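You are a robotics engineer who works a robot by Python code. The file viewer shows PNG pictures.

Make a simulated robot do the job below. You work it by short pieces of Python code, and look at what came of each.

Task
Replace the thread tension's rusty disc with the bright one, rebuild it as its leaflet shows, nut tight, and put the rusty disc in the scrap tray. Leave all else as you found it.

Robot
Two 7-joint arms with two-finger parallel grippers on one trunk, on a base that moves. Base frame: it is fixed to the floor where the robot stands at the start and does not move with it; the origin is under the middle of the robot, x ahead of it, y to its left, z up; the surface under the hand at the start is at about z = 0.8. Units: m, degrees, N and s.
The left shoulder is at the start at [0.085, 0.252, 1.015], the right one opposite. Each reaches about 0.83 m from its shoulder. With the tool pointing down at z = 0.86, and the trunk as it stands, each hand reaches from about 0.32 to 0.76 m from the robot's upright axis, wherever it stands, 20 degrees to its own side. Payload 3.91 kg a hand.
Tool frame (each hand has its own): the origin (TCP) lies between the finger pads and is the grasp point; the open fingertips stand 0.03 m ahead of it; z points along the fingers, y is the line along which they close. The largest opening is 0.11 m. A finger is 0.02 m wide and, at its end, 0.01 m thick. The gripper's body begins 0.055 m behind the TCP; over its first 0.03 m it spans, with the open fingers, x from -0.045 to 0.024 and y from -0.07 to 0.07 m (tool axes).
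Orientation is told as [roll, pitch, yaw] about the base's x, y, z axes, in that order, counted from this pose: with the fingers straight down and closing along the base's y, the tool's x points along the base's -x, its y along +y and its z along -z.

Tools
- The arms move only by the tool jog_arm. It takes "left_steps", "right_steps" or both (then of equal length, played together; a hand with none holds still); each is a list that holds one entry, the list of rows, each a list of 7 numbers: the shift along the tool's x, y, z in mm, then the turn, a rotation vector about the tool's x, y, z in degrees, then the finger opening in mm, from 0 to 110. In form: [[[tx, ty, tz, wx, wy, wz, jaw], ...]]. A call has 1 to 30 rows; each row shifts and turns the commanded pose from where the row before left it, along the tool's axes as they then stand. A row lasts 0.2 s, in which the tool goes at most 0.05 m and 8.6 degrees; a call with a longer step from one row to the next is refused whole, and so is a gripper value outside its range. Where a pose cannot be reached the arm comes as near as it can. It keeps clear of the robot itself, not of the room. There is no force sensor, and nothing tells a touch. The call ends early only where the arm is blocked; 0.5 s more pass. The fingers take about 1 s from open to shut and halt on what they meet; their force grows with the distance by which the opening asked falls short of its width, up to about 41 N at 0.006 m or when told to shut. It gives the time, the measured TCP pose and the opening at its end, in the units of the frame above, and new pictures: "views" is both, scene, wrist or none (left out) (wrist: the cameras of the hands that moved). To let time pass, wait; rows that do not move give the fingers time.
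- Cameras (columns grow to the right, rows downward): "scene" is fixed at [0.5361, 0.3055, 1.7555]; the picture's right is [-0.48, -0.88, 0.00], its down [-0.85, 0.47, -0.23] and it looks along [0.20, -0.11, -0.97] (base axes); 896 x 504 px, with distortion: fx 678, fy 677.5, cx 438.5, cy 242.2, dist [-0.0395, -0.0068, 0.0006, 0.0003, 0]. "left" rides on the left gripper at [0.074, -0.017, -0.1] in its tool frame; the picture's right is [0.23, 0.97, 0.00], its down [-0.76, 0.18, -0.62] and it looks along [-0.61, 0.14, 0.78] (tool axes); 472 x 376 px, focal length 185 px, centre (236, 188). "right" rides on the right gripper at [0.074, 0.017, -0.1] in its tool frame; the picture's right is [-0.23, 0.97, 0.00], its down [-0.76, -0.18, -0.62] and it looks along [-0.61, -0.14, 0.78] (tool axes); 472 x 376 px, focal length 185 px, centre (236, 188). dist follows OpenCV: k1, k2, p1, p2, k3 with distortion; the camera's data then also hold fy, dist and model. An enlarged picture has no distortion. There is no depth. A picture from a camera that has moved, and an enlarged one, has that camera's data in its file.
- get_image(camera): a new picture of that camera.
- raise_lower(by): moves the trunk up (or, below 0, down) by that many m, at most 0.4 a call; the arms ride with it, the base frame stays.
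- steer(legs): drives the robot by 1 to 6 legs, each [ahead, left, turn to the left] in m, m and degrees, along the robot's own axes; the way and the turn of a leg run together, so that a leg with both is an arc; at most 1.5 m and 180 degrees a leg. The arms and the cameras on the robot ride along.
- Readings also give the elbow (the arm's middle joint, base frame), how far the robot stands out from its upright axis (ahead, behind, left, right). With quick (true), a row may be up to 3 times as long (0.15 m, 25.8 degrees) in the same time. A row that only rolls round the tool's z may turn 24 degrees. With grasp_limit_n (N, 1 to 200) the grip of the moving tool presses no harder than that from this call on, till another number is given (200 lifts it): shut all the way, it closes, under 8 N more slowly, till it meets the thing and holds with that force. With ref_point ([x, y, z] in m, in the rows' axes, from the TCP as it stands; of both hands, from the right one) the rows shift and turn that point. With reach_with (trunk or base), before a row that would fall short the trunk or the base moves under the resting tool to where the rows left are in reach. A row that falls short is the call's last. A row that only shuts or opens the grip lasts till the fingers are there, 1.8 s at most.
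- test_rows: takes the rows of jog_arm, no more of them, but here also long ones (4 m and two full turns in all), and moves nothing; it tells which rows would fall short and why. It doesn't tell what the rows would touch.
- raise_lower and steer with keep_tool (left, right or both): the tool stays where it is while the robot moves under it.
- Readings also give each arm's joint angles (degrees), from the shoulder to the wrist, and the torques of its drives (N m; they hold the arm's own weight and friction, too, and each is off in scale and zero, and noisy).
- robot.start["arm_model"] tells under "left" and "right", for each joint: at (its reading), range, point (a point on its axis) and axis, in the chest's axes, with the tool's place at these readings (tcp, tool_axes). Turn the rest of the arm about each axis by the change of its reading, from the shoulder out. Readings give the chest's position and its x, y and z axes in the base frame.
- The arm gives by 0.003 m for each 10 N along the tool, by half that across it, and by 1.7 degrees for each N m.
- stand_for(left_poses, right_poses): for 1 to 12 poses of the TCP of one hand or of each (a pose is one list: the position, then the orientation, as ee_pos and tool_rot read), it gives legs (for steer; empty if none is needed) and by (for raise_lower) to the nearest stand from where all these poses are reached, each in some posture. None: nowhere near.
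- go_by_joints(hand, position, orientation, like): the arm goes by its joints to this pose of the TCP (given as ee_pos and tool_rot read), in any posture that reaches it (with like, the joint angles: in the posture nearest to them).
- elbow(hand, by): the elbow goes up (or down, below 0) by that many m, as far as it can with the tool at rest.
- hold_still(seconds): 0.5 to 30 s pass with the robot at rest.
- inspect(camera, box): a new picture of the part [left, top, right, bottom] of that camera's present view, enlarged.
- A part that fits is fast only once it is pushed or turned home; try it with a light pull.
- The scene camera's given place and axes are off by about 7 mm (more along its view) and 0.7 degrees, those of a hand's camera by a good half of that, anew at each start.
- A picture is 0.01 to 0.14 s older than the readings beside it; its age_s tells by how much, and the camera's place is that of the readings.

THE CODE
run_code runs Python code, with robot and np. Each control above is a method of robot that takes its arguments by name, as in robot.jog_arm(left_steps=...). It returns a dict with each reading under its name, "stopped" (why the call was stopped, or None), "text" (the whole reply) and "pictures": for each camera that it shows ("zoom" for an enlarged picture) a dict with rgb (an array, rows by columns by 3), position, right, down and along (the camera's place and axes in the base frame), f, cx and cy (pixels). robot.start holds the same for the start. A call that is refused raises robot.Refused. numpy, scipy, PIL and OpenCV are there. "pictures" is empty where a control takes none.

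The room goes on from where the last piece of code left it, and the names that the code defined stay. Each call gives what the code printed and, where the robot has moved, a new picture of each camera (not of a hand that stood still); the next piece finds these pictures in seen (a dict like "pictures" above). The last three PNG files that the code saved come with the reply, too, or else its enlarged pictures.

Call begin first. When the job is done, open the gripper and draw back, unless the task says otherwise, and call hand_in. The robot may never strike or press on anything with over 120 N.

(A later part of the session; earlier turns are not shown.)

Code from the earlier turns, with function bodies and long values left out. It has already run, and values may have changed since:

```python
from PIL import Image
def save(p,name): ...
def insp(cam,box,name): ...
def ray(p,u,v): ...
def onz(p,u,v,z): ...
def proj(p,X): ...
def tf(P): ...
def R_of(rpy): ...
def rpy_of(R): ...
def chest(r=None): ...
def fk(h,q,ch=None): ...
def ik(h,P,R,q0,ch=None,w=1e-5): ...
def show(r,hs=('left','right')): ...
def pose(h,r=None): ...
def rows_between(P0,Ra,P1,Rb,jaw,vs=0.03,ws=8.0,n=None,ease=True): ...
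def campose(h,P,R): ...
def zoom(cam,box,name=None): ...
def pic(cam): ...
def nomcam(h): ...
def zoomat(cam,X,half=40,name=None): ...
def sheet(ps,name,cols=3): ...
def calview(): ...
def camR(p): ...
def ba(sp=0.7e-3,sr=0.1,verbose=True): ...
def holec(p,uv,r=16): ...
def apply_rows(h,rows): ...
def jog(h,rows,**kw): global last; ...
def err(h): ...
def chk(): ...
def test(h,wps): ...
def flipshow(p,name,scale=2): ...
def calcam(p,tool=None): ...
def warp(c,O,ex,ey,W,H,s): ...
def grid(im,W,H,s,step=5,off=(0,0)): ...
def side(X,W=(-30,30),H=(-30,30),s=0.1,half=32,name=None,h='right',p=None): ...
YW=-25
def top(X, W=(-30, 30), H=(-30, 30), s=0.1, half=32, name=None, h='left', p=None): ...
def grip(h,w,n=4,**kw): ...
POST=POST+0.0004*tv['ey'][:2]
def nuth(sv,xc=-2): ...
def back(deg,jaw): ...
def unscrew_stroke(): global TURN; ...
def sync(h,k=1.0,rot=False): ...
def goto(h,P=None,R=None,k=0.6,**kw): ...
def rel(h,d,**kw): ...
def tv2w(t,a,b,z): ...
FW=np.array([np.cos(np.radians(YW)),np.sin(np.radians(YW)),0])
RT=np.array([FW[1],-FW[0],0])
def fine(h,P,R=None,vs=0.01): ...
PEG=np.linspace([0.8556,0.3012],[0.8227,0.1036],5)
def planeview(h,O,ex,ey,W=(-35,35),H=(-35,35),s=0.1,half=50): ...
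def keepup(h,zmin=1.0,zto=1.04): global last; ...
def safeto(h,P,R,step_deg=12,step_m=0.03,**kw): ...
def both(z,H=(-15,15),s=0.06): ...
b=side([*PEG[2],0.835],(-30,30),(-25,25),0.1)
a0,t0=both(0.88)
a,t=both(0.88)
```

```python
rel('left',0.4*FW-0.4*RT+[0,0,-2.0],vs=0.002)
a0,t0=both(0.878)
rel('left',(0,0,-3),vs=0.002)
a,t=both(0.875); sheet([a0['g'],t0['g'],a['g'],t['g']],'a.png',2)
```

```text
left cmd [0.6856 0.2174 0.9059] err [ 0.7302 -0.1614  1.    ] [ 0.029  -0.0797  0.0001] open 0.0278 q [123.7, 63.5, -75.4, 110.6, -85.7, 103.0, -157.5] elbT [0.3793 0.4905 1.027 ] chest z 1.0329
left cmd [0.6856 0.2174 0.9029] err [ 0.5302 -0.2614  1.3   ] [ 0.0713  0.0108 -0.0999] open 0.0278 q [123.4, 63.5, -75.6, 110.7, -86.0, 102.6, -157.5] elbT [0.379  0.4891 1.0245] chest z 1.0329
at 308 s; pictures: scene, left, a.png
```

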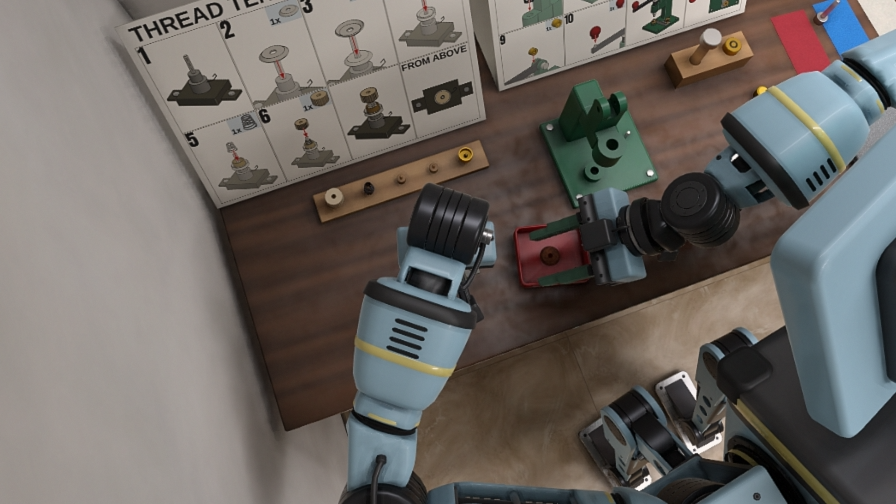

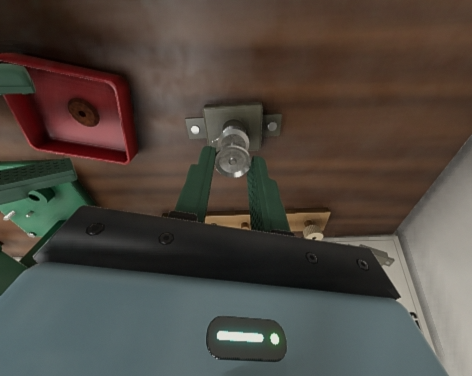

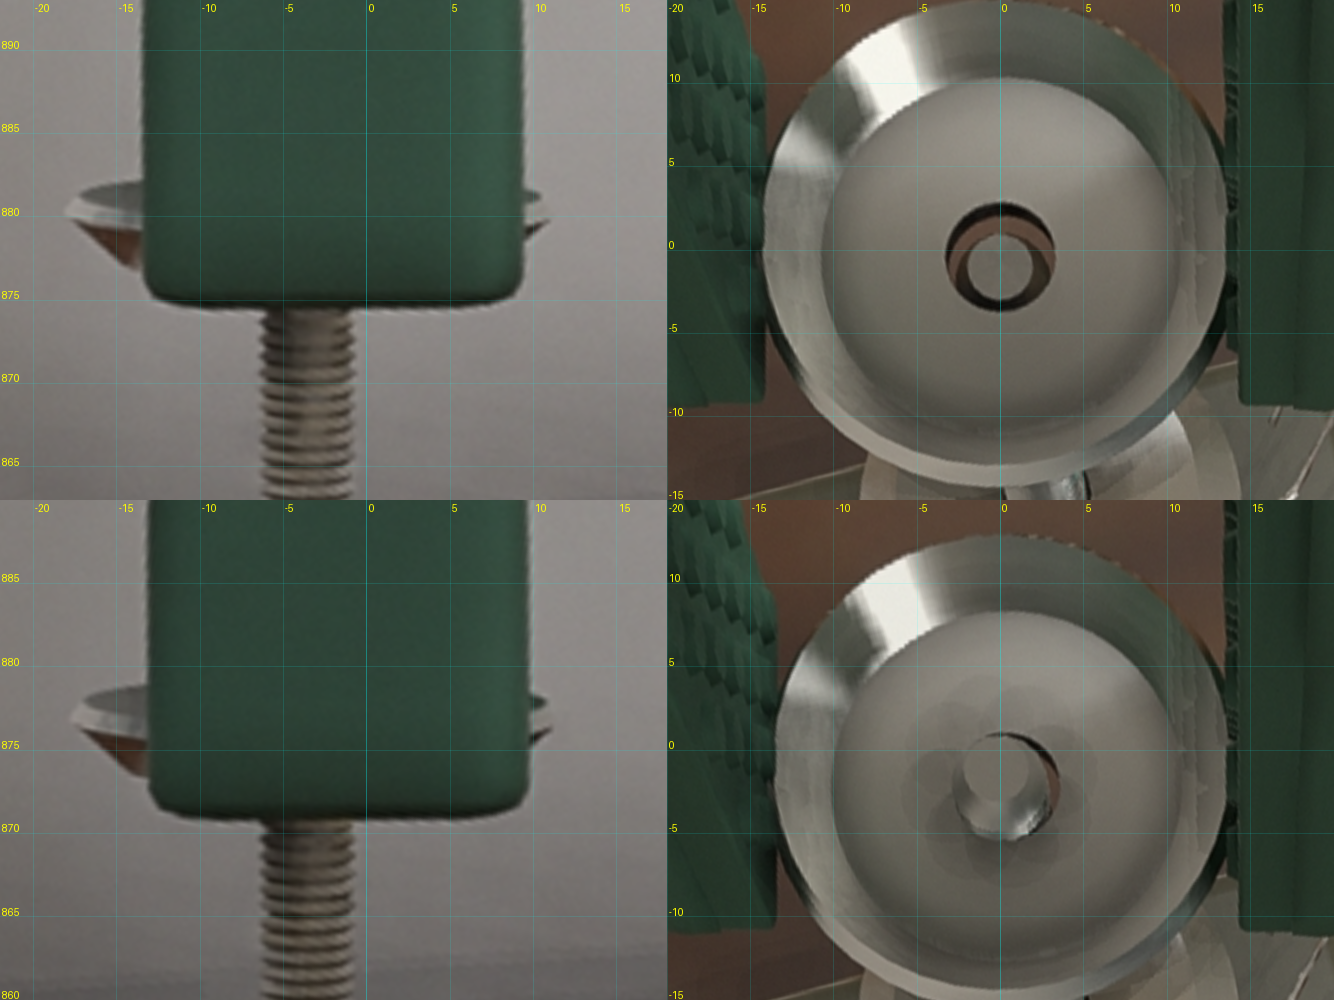

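```python
rel('left',(0,0,-13),vs=0.003)
a0=side([*POST,0.855],(-22,18),(-20,18),0.06)
rel('left',(0,0,-12),vs=0.003)
a=side([*POST,0.855],(-22,18),(-20,18),0.06); sheet([a0['g'],a['g']],'a.png',2)
```

```text
left cmd [0.6856 0.2174 0.8899] err [-0.2698  0.2386 -0.4   ] [ 0.0713  0.0108 -0.0999] open 0.0278 q [121.9, 63.9, -76.0, 111.2, -87.2, 101.1, -157.7] elbT [0.3791 0.4928 1.021 ] chest z 1.0329
left cmd [0.6856 0.2174 0.8779] err [-0.3698 -0.4614  0.    ] [ 0.0713  0.0108 -0.0999] open 0.0278 q [120.5, 64.1, -76.5, 111.6, -88.3, 99.8, -157.6] elbT [0.3788 0.4934 1.0134] chest z 1.0328
at 311 s; pictures: scene, left, a.png
```

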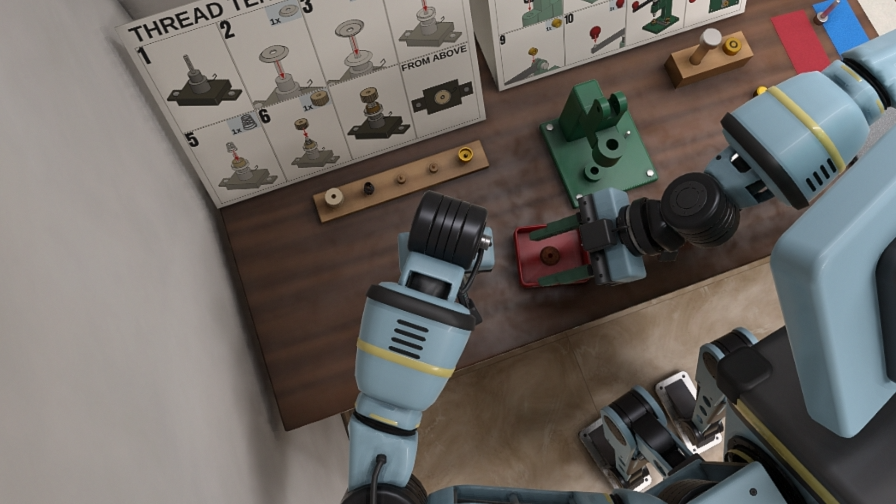

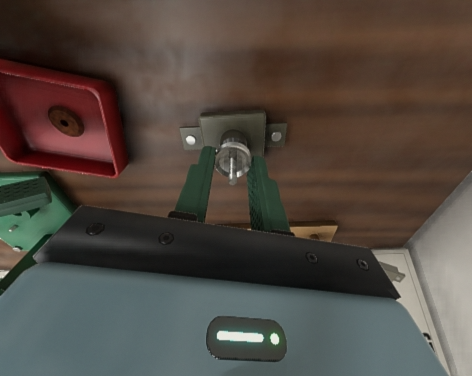

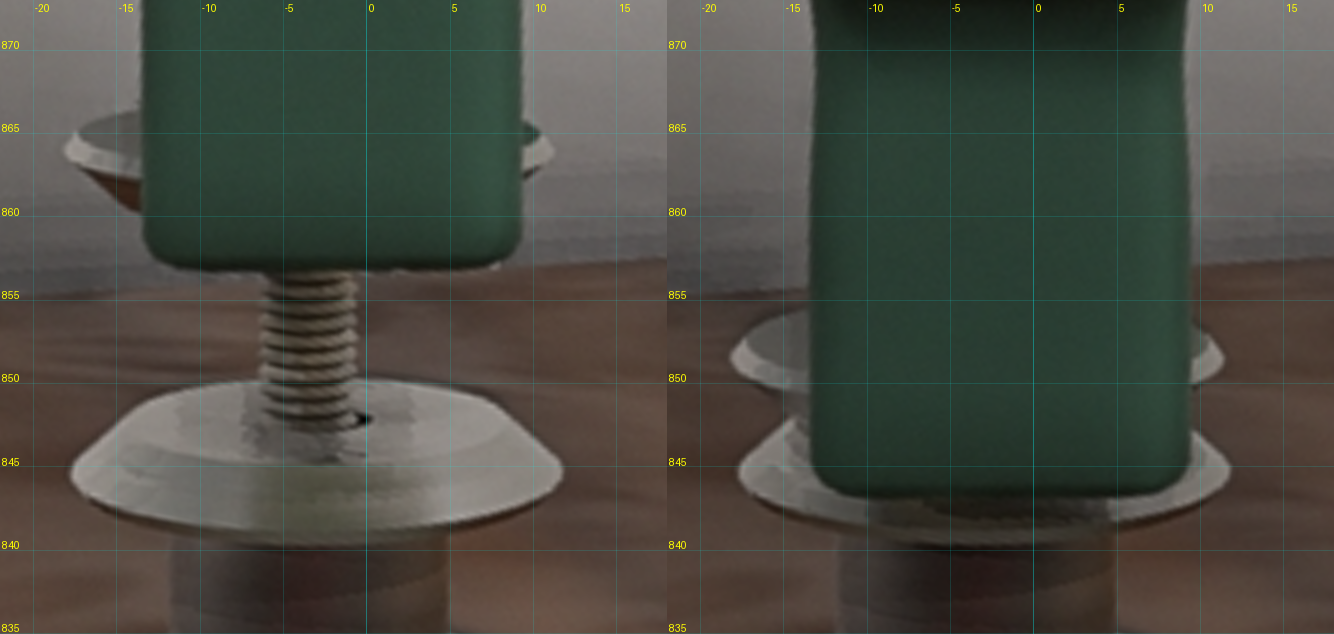

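```python
jog('left',[[0,0,0,0,0,0,w] for w in (33,37,37)])
rel('left',(0,0,12),vs=0.005,quiet=True); rel('left',(0,0,42),quiet=True)
a=side([*POST,0.858],(-30,30),(-25,25),0.1)
goto('left',[*PEG[4],0.92],R_of([0,0,-10]),jaw=32)
fine('left',[*PEG[4],0.868])
b=side([*PEG[4],0.835],(-35,35),(-25,25),0.1); t=top([*PEG[4],0.833],(-30,30),(-25,25),0.1,half=45)
sheet([a['g'],b['g'],t['g']],'a.png',2)
```

```text
left cmd [0.8227 0.1036 0.92  ] err [-1.5 -0.7 -2. ] [-0.0984  0.0177 -0.4   ] open 0.0318 q [128.1, 32.6, -78.8, 75.5, -90.6, 103.1, -147.2] elbT [0.5242 0.383  1.0373] chest z 1.028
left at [0.8227 0.1036 0.868 ] err [ 0.   0.3 -0.4] [ 0.0689 -0.0126 -0.12  ] 0.0318 [123.4, 33.6, -80.2, 77.3, -93.2, 98.5, -146.9]
at 318 s; pictures: scene, left, a.png
```

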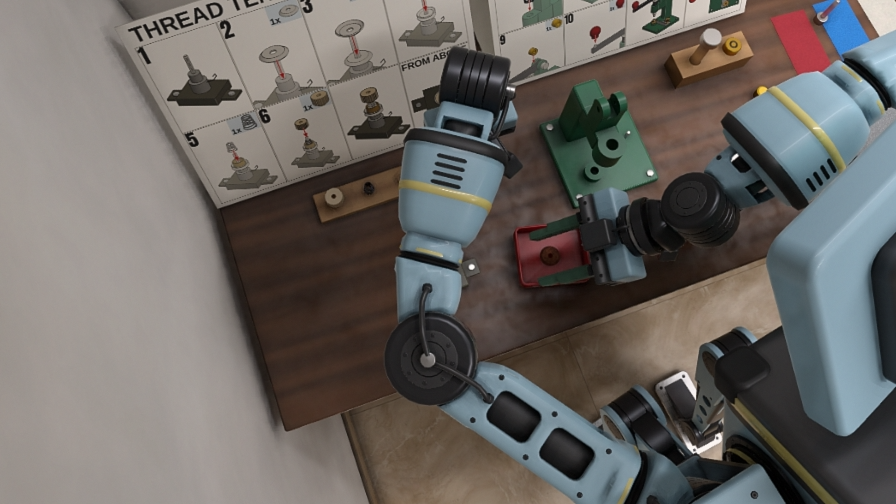

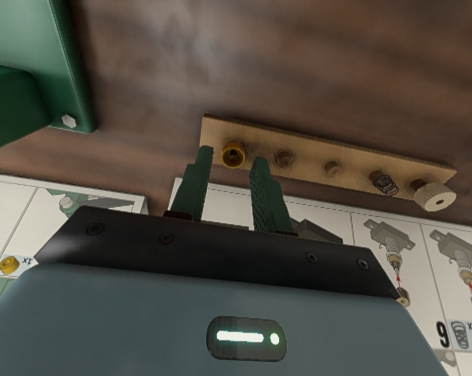

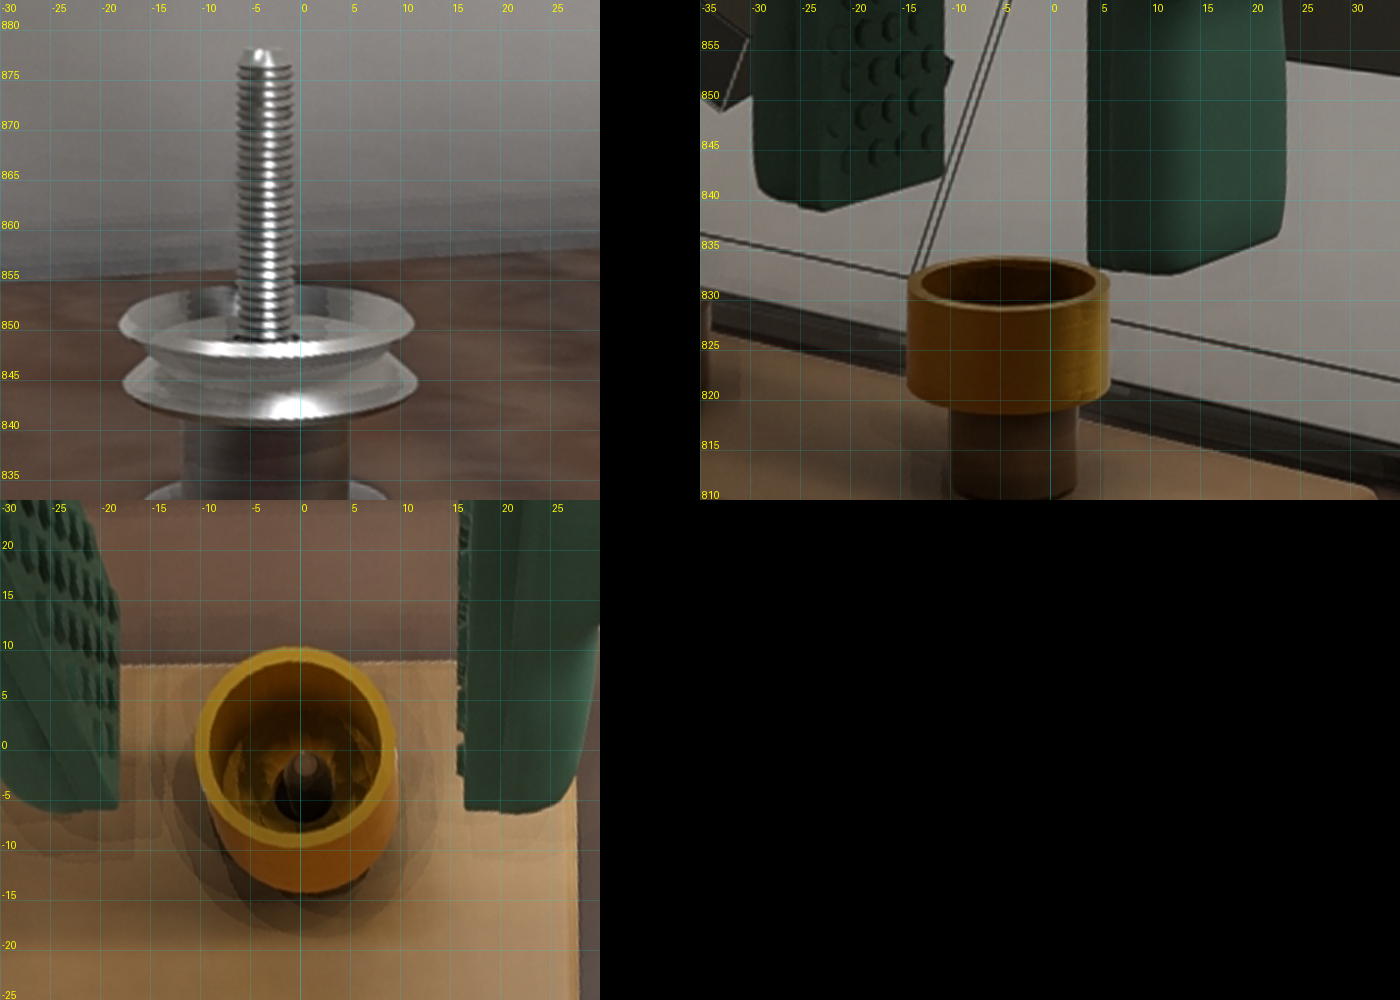

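```python
rel('left',-0.4*t['ex']+0.3*t['ey']+[0,0,-11.0],vs=0.004)
grip('left',0,3,grasp_limit_n=18)
rel('left',(0,0,15),vs=0.003)
b=side([*PEG[4],0.835],(-30,30),(-25,25),0.1); Image.fromarray(b['g']).save('b.png')
rel('left',(0,0,62),quiet=True)
goto('left',[*POST,0.935],R_of([0,0,YW]))
fine('left',[*POST,0.917],vs=0.005)
a,t=both(0.882)
```

```text
left cmd [0.8231 0.1039 0.857 ] err [ 0.2334  0.26   -0.6   ] [-0.0295  0.0053 -0.12  ] open 0.0318 q [122.3, 33.7, -80.5, 77.5, -93.8, 97.4, -146.9] elbT [0.5185 0.3895 1.0059] chest z 1.028
left opening 0.0191
left cmd [0.8231 0.1039 0.872 ] err [ 0.6334 -0.74    0.2   ] [-0.1456 -0.0756  0.2799] open 0.0191 q [123.6, 33.4, -79.9, 77.0, -93.1, 98.8, -146.7] elbT [0.522  0.3877 1.0179] chest z 1.028
left cmd [0.6848 0.2179 0.935 ] err [ 0.7375 -0.231   0.2   ] [ 0.308   0.1874 -0.0005] open 0.0191 q [126.4, 62.7, -75.7, 109.2, -83.7, 105.3, -157.5] elbT [0.3831 0.49   1.0454] chest z 1.0399
left at [0.6848 0.2179 0.917 ] err [-0.9625 -1.531  -0.3   ] [ 0.1408 -0.0766  0.0995] 0.0191 [124.3, 63.3, -76.3, 110.3, -85.3, 103.2, -157.4]
at 326 s; pictures: scene, left, b.png, a.png
```

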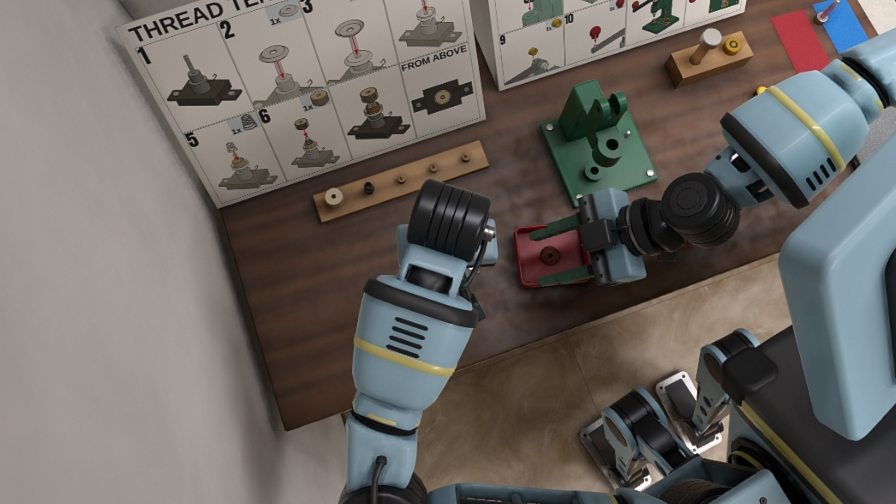

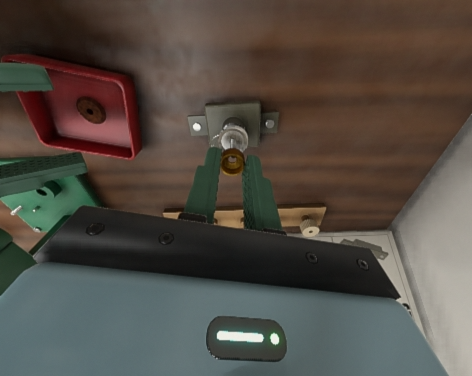

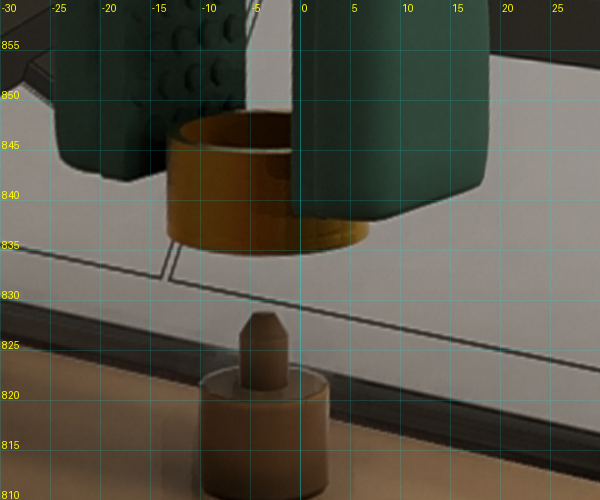

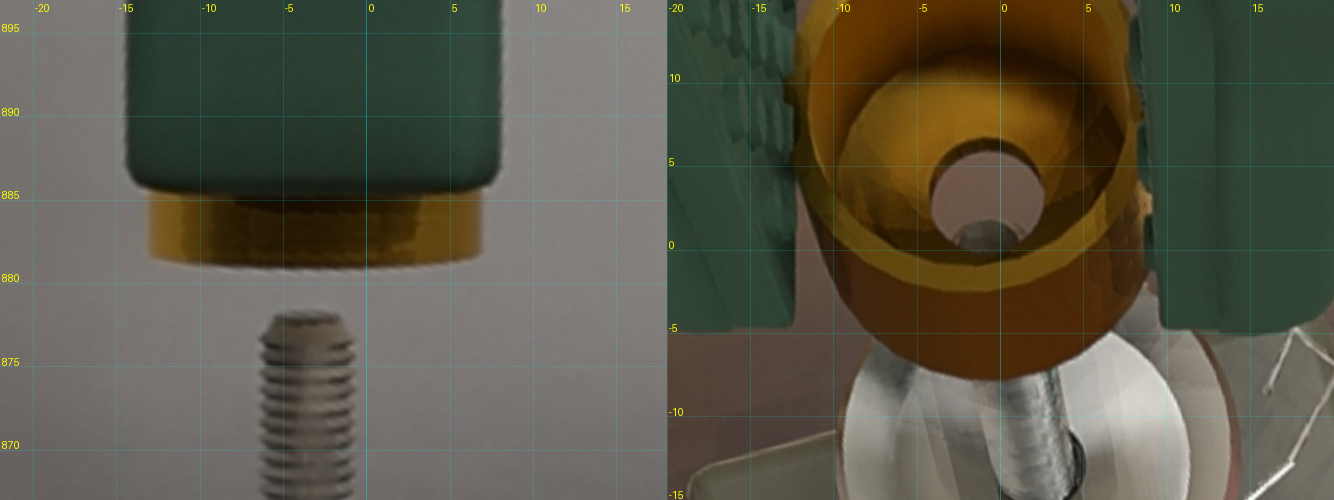

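```python
rel('left',-0.3*FW-0.3*RT+[0,0,-3.8],vs=0.002)
a,t=both(0.88)
```

```text
left cmd [0.6846 0.2183 0.9132] err [-0.2174 -0.2296  0.2   ] [ 0.1408 -0.0766  0.0995] open 0.0191 q [123.8, 63.3, -76.4, 110.5, -85.7, 102.7, -157.4] elbT [0.3796 0.4911 1.0311] chest z 1.04
at 327 s; pictures: scene, left, a.png
```

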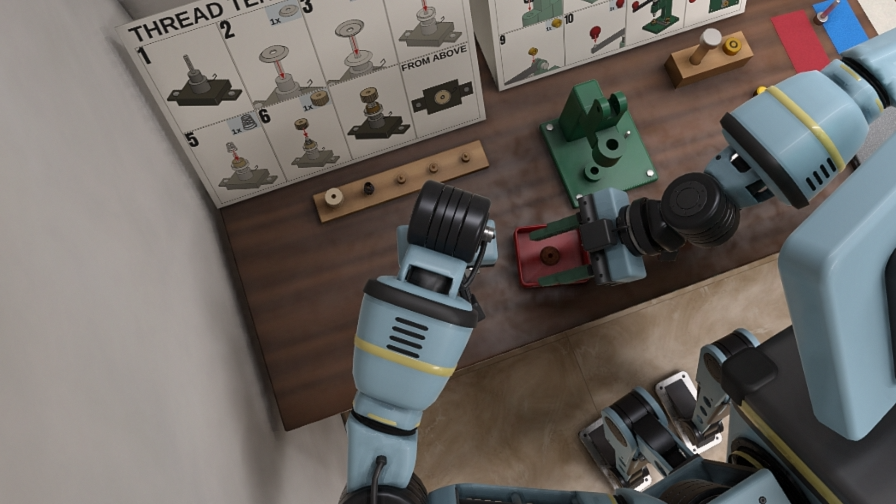

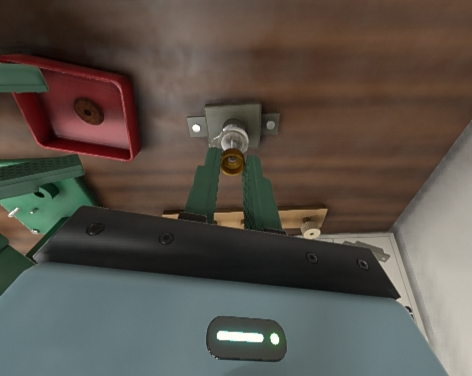

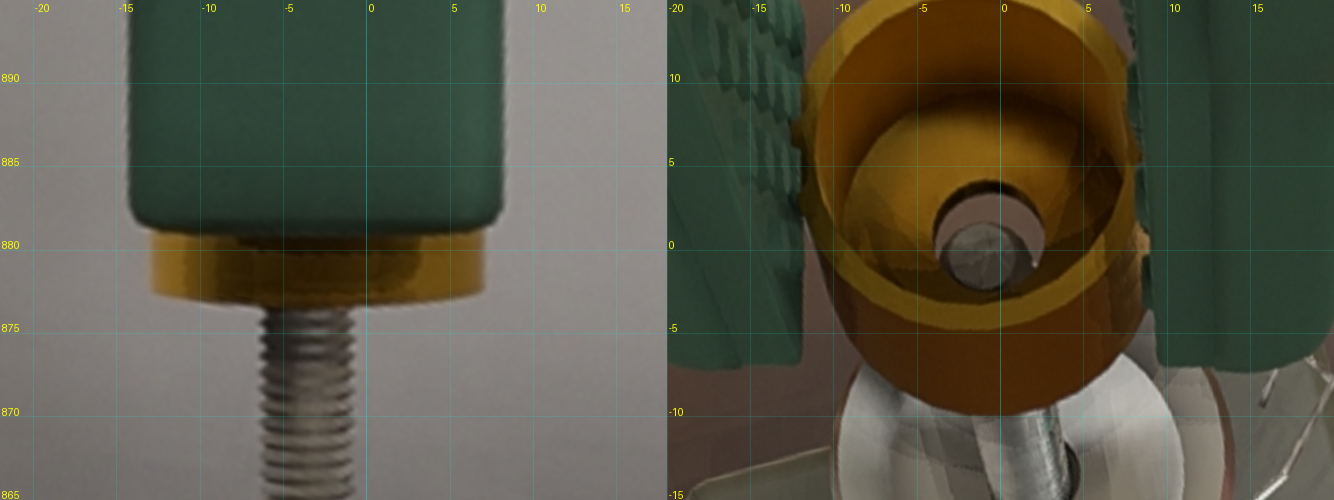

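```python
rel('left',-0.3*FW-0.2*RT+[0,0,-4],vs=0.002)
a0=side([*POST,0.868],(-22,18),(-20,18),0.06)
if abs(err('left')[0][2])<2.2:
    rel('left',(0,0,-12),vs=0.003)
if abs(err('left')[0][2])<2.2:
    rel('left',(0,0,-11.5),vs=0.003)
a=side([*POST,0.858],(-22,18),(-20,18),0.06); sheet([a0['g'],a['g']],'a.png',2)
```

```text
left cmd [0.6844 0.2186 0.9092] err [-0.13   -0.4377 -0.1   ] [ 0.0502 -0.0344  0.0999] open 0.0191 q [123.3, 63.6, -76.5, 110.5, -86.0, 102.3, -157.7] elbT [0.3791 0.4948 1.0314] chest z 1.04
left cmd [0.6844 0.2186 0.8972] err [ 1.27    0.8623 -0.2   ] [ 0.1408 -0.0766  0.0995] open 0.0191 q [122.0, 63.8, -76.9, 111.0, -87.1, 101.0, -157.6] elbT [0.3732 0.4905 1.0271] chest z 1.04
left cmd [0.6844 0.2186 0.8857] err [-0.53   -1.0377 -0.5   ] [ 0.1408 -0.0766  0.0995] open 0.0191 q [120.7, 64.0, -77.4, 111.5, -88.2, 99.7, -157.5] elbT [0.3795 0.4935 1.0233] chest z 1.04
at 331 s; pictures: scene, left, a.png
```

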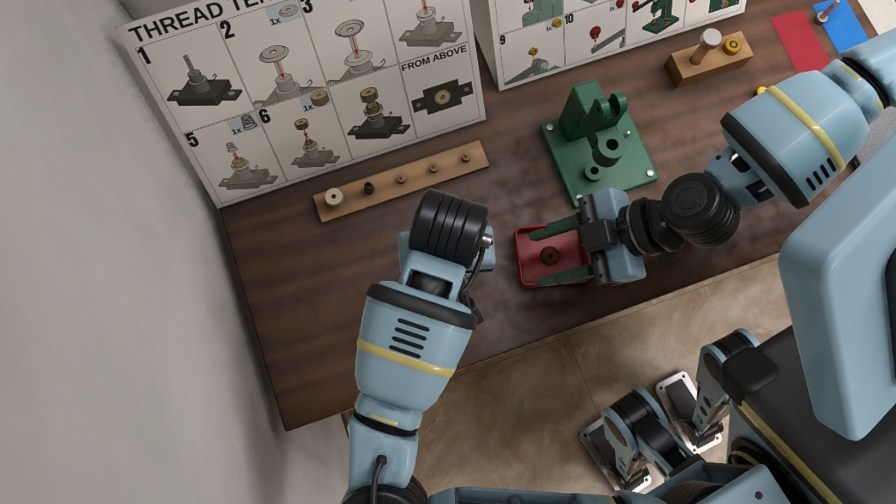

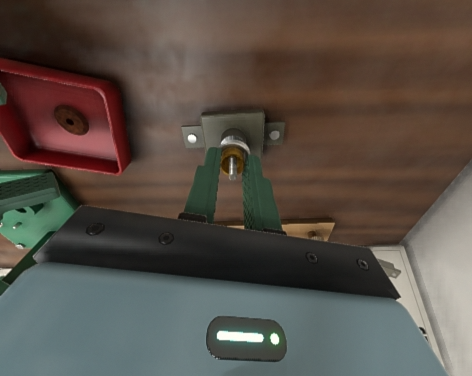

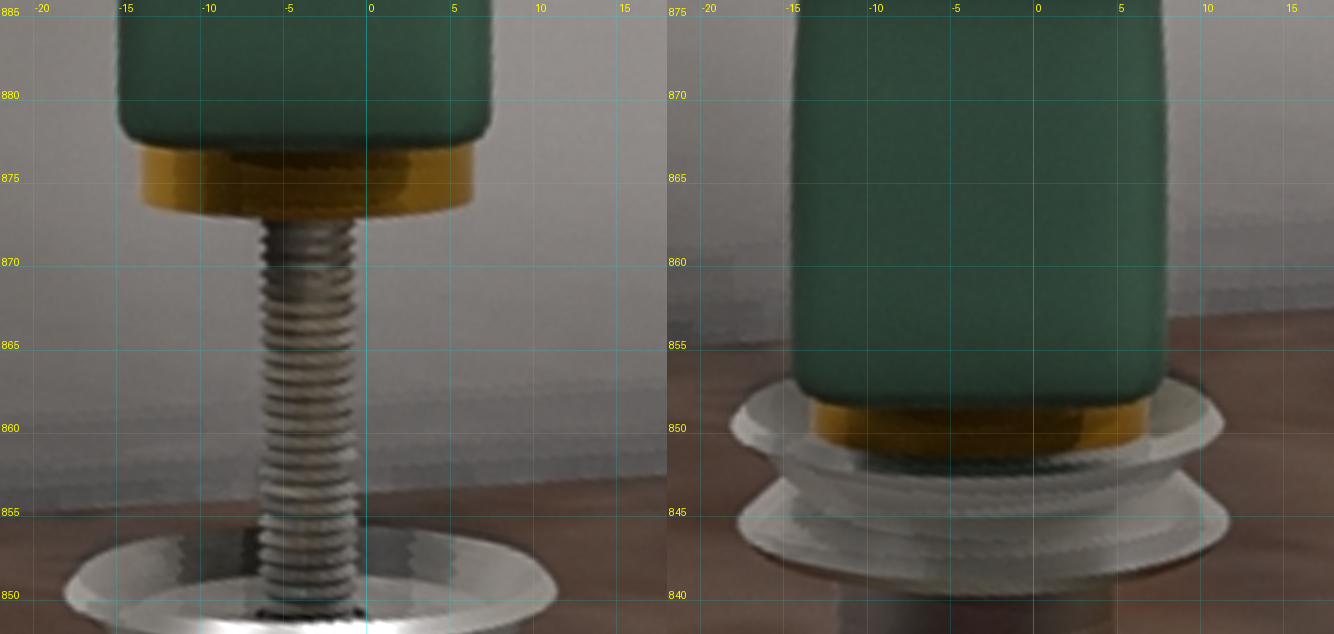

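```python
rel('left',(0,0,-0.6),quiet=True)
jog('left',[[0,0,0,0,0,0,w] for w in (24,30,30)])
rel('left',(0,0,12),vs=0.005,quiet=True); rel('left',(0,0,36),quiet=True)
a=side([*POST,0.858],(-30,30),(-25,25),0.1)
goto('left',[*PEG[1],0.92],R_of([0,0,0]),jaw=26)
fine('left',[*PEG[1],0.876])
b=side([*PEG[1],0.835],(-35,35),(-25,25),0.1); t=top([*PEG[1],0.8403],(-30,30),(-25,25),0.1,half=45)
sheet([a['g'],b['g'],t['g']],'a.png',2)
```

```text
left cmd [0.8474 0.2518 0.92  ] err [-1.375 -0.1    0.7  ] [ 0.1     0.1    -0.0001] open 0.0262 q [125.8, 40.8, -76.3, 61.8, -96.1, 103.6, -159.7] elbT [0.4881 0.421  1.04  ] chest z 1.0386
left at [0.8474 0.2518 0.876 ] err [1.025 0.5   1.   ] [ 0.1    -0.0001 -0.1   ] 0.0262 [123.2, 41.7, -77.4, 63.3, -96.4, 99.8, -159.1]
at 338 s; pictures: scene, left, a.png
```

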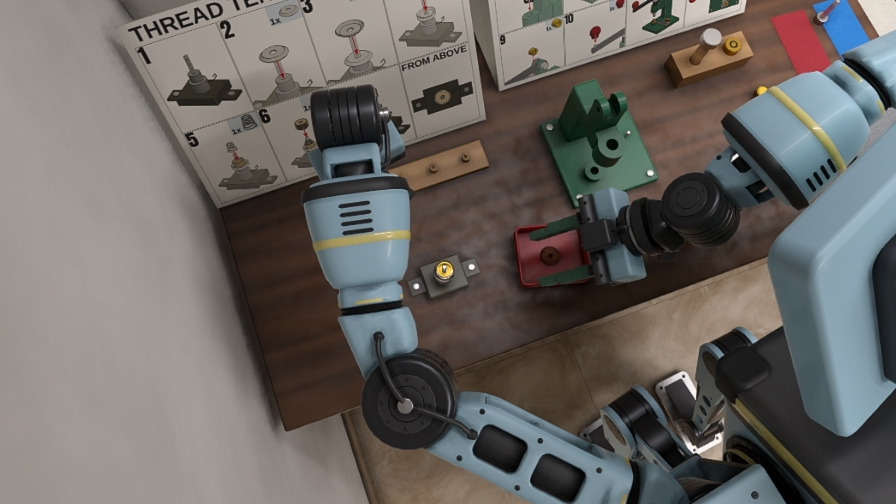

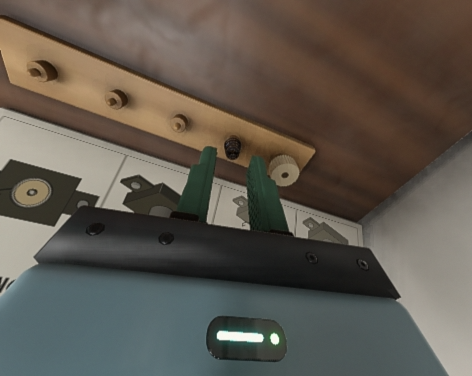

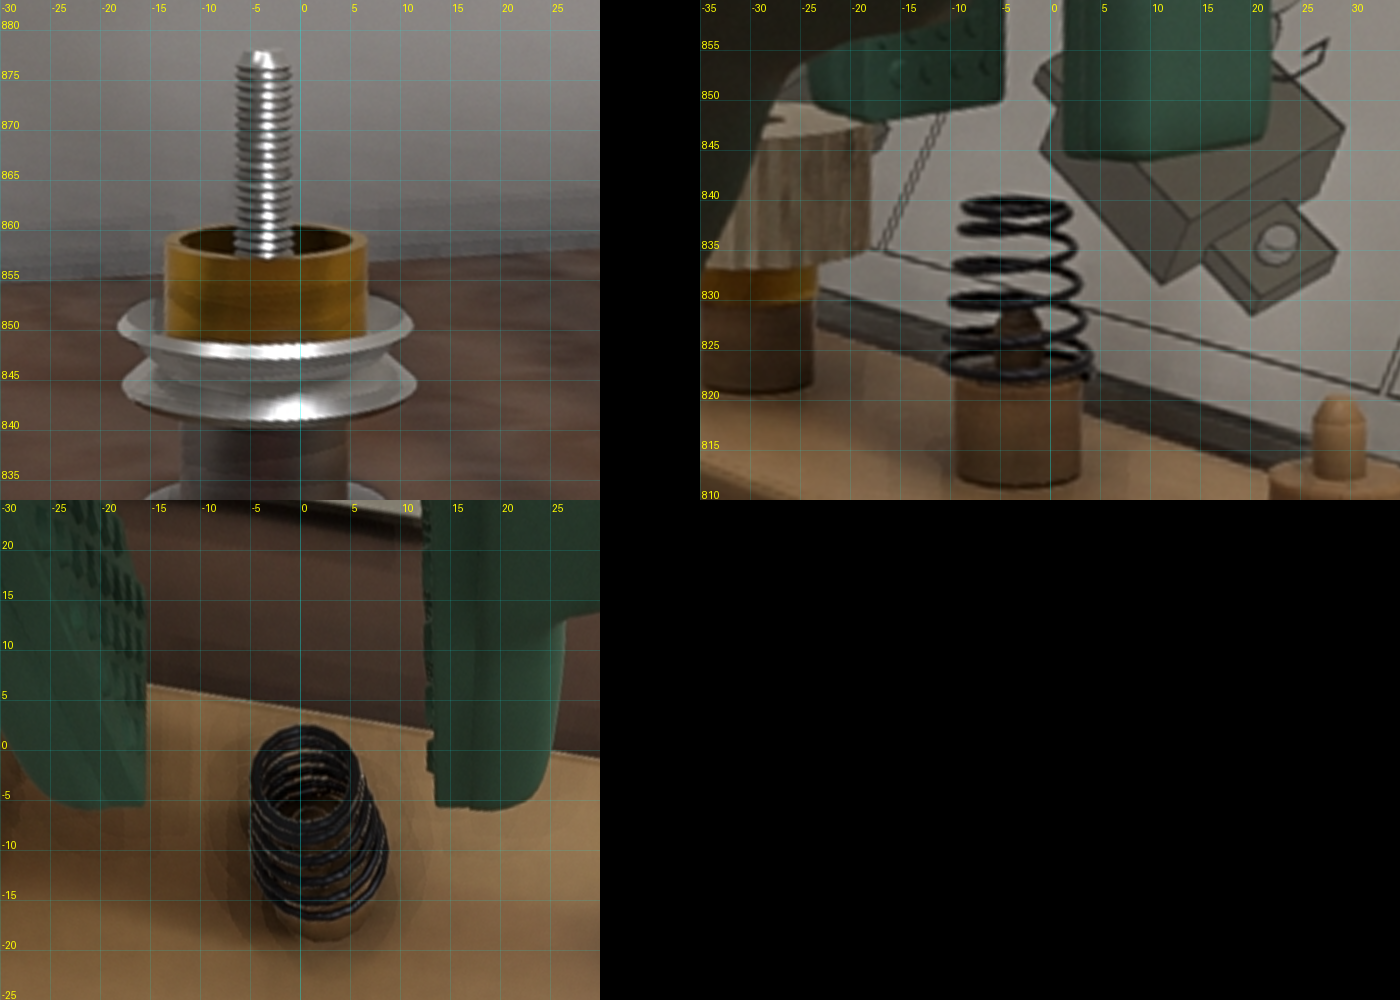

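```python
rel('left',0.6*t['ex']-2.5*t['ey']+[0,0,-12.7],vs=0.004)
b0=side([*PEG[1],0.835],(-30,30),(-25,25),0.1); t0=top([*PEG[1],0.8403],(-30,30),(-25,25),0.1,half=45)
grip('left',0,3,grasp_limit_n=10)
rel('left',(0,0,14),vs=0.003)
b=side([*PEG[1],0.835],(-30,30),(-25,25),0.1); sheet([b0['g'],t0['g'],b['g']],'b.png',3)
rel('left',(0,0,60),quiet=True)
goto('left',[*POST,0.94],R_of([0,0,YW]))
fine('left',[*POST,0.925],vs=0.005)
a,t=both(0.886)
```

```text
left cmd [0.8449 0.2512 0.8633] err [ 1.625 -0.7   -2.2  ] [ 0.1    -0.0001 -0.1   ] open 0.0262 q [121.8, 42.3, -77.6, 64.5, -96.7, 98.5, -158.6] elbT [0.4862 0.4273 1.0117] chest z 1.029
left opening 0.0123
left cmd [0.8449 0.2512 0.8773] err [ 2.225  0.6   -0.6  ] [ 0.1    -0.0001 -0.1   ] open 0.0123 q [123.0, 42.2, -77.3, 64.3, -96.4, 99.9, -158.7] elbT [0.4839 0.4229 1.0159] chest z 1.029
left cmd [0.6848 0.2179 0.94  ] err [ 0.3375 -1.331   1.3   ] [-0.1694 -0.3624 -0.1   ] open 0.0123 q [130.2, 62.7, -76.4, 109.0, -81.6, 106.2, -157.3] elbT [0.3865 0.4881 1.0383] chest z 1.0265
left at [0.6848 0.2179 0.925 ] err [0.2375 0.069  1.6   ] [-0.0084 -0.0181 -0.03  ] 0.0123 [128.5, 63.4, -76.8, 109.8, -82.8, 104.6, -157.4]
at 346 s; pictures: scene, left, b.png, a.png
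```

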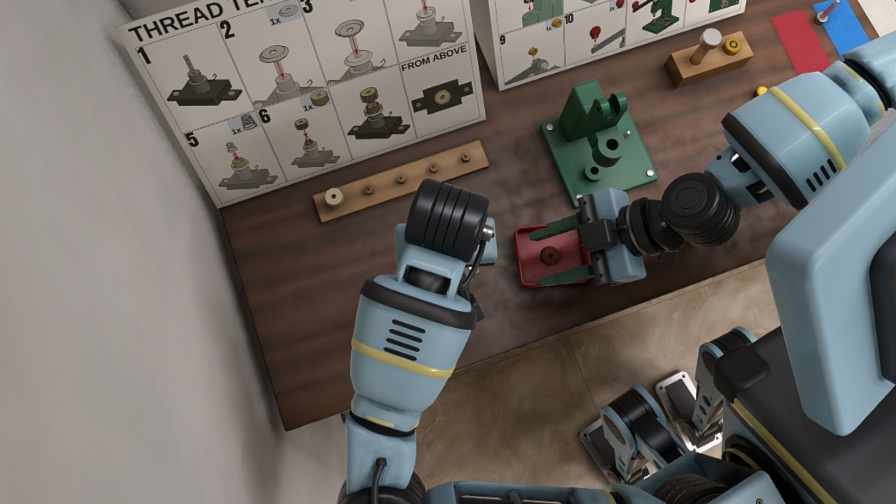

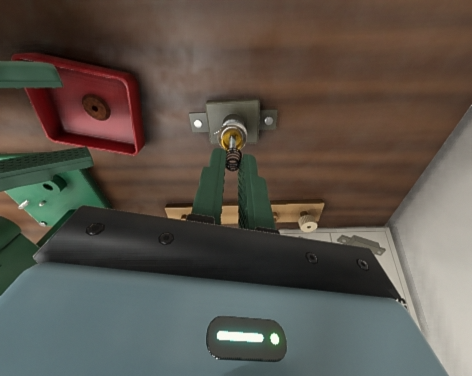

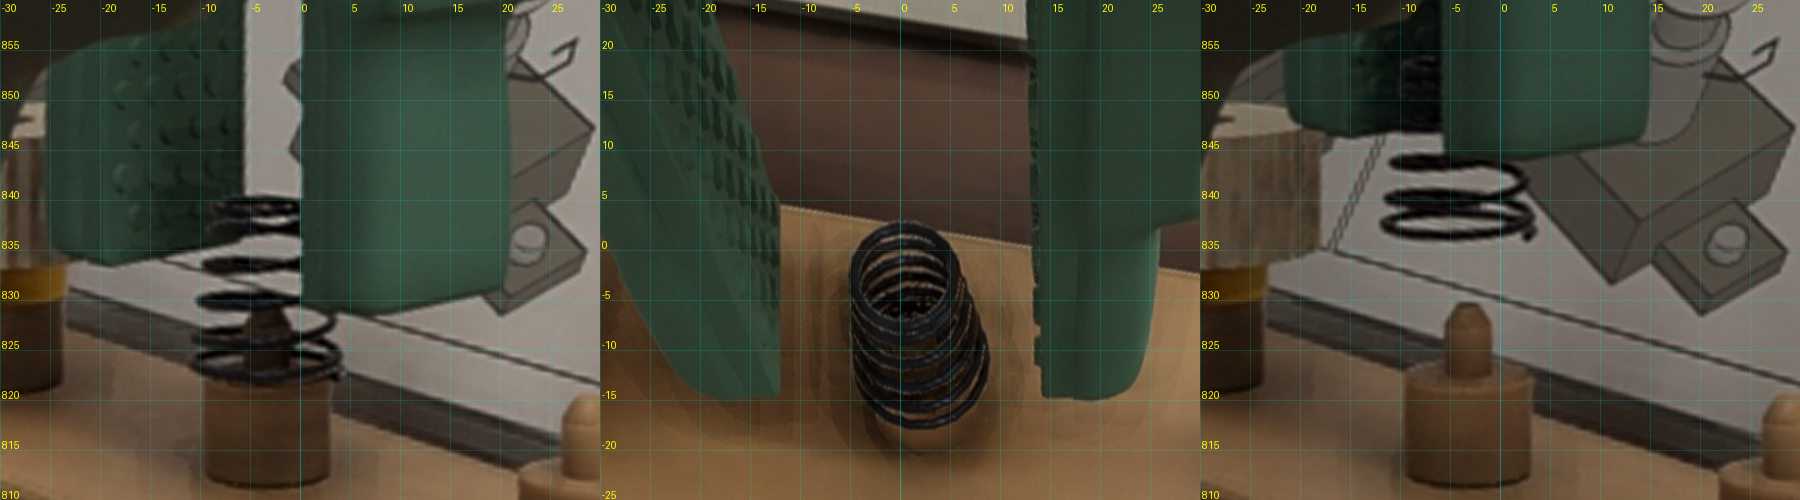

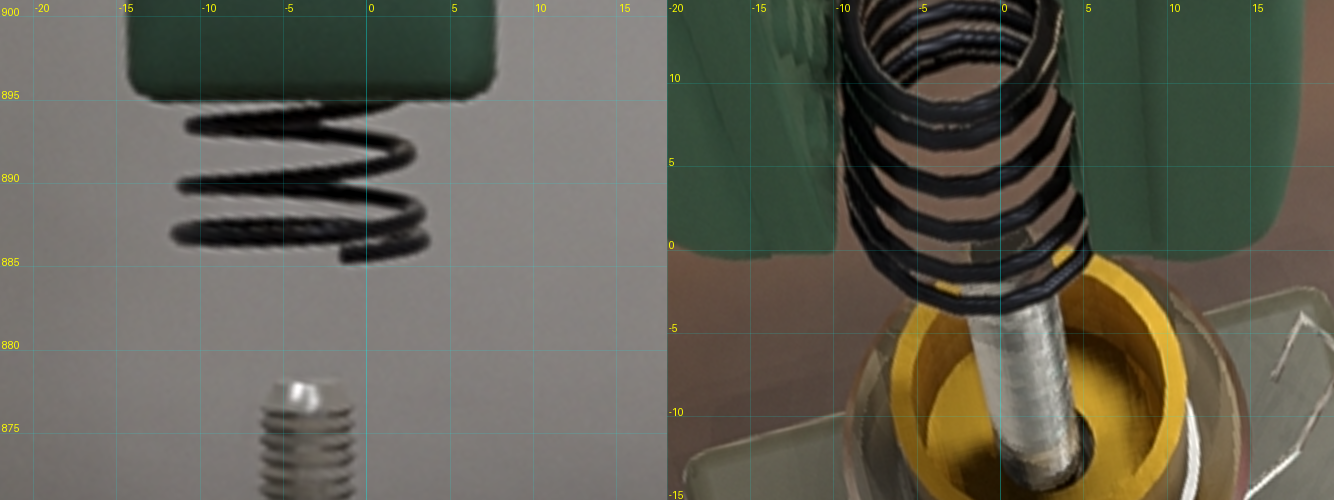

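```python
rel('left',0.2*FW+[0,0,-7.5],vs=0.002); sync('left')
a0,t0=both(0.882)
rel('left',(0,0,-4),vs=0.002)
a,t=both(0.878); sheet([a0['g'],t0['g'],a['g'],t['g']],'a.png',2)
```

```text
left cmd [0.6849 0.2178 0.9175] err [-0.5438  0.3536 -0.1   ] [-0.0084 -0.0181 -0.03  ] open 0.0123 q [127.6, 63.6, -77.1, 110.2, -83.5, 103.7, -157.4] elbT [0.3818 0.4906 1.031 ] chest z 1.0265
left cmd [0.6844 0.2182 0.9134] err [ 0.9 -0.1 -0.7] [-0.0084 -0.0181 -0.03  ] open 0.0123 q [127.1, 63.7, -77.2, 110.4, -83.9, 103.2, -157.4] elbT [0.38  0.492 1.026] chest z 1.0265
at 348 s; pictures: scene, left, a.png
```

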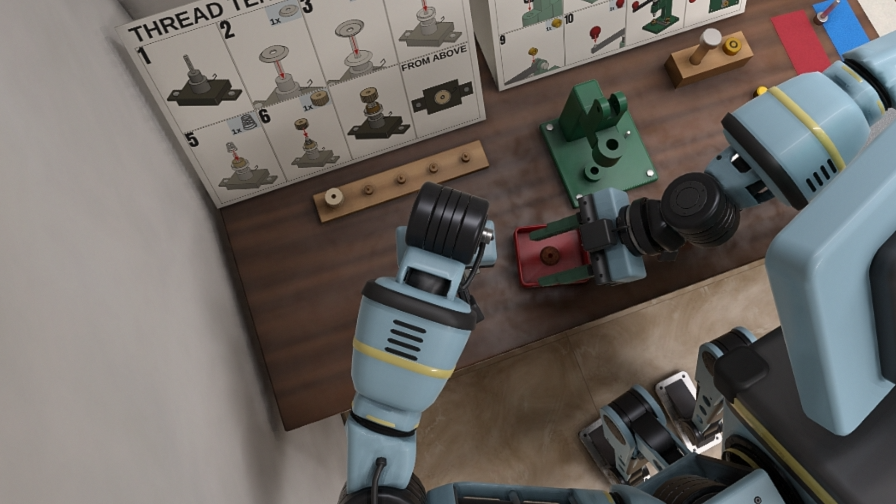

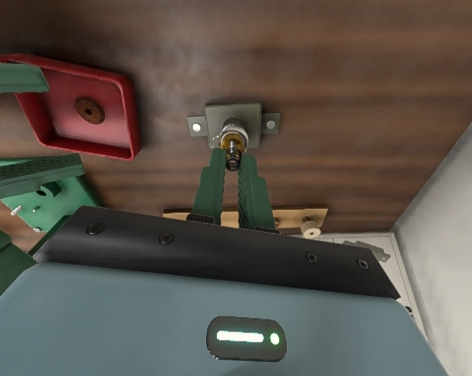

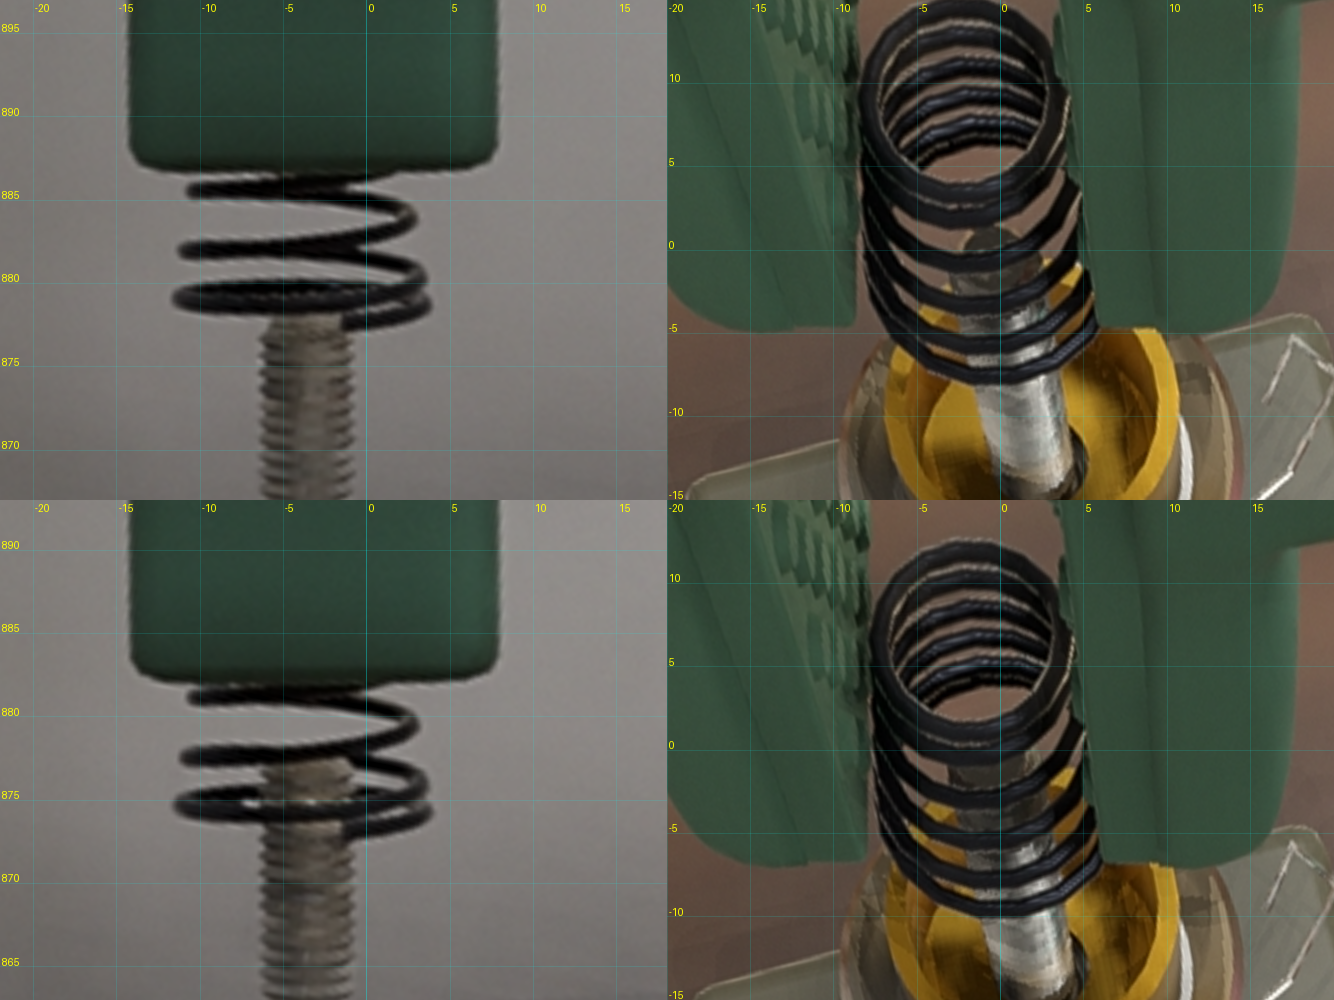

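```python
rel('left',(0,0,-12),vs=0.003)
a0=side([*POST,0.862],(-22,18),(-20,18),0.06)
rel('left',(0,0,-4),vs=0.002)
if abs(err('left')[0][2])<2.0: rel('left',(0,0,-6),vs=0.002)
a=side([*POST,0.862],(-22,18),(-20,18),0.06); sheet([a0['g'],a['g']],'a.png',2)
```

```text
left cmd [0.6844 0.2182 0.9014] err [0.  0.2 1.9] [-0.0084 -0.0181 -0.03  ] open 0.0123 q [125.8, 64.0, -77.6, 110.9, -84.9, 102.0, -157.5] elbT [0.3768 0.4953 1.0246] chest z 1.0265
left cmd [0.6844 0.2182 0.8974] err [-0.1 -1.2 -1.9] [-0.0084 -0.0181 -0.03  ] open 0.0123 q [125.2, 64.1, -77.8, 111.2, -85.3, 101.4, -157.5] elbT [0.3794 0.4954 1.0226] chest z 1.0265
left cmd [0.6844 0.2182 0.8914] err [ 0.7  0.7 -0.2] [-0.0084 -0.0181 -0.03  ] open 0.0123 q [124.5, 64.4, -78.0, 111.4, -85.9, 100.7, -157.5] elbT [0.3759 0.4959 1.0191] chest z 1.0265
at 351 s; pictures: scene, left, a.png
```

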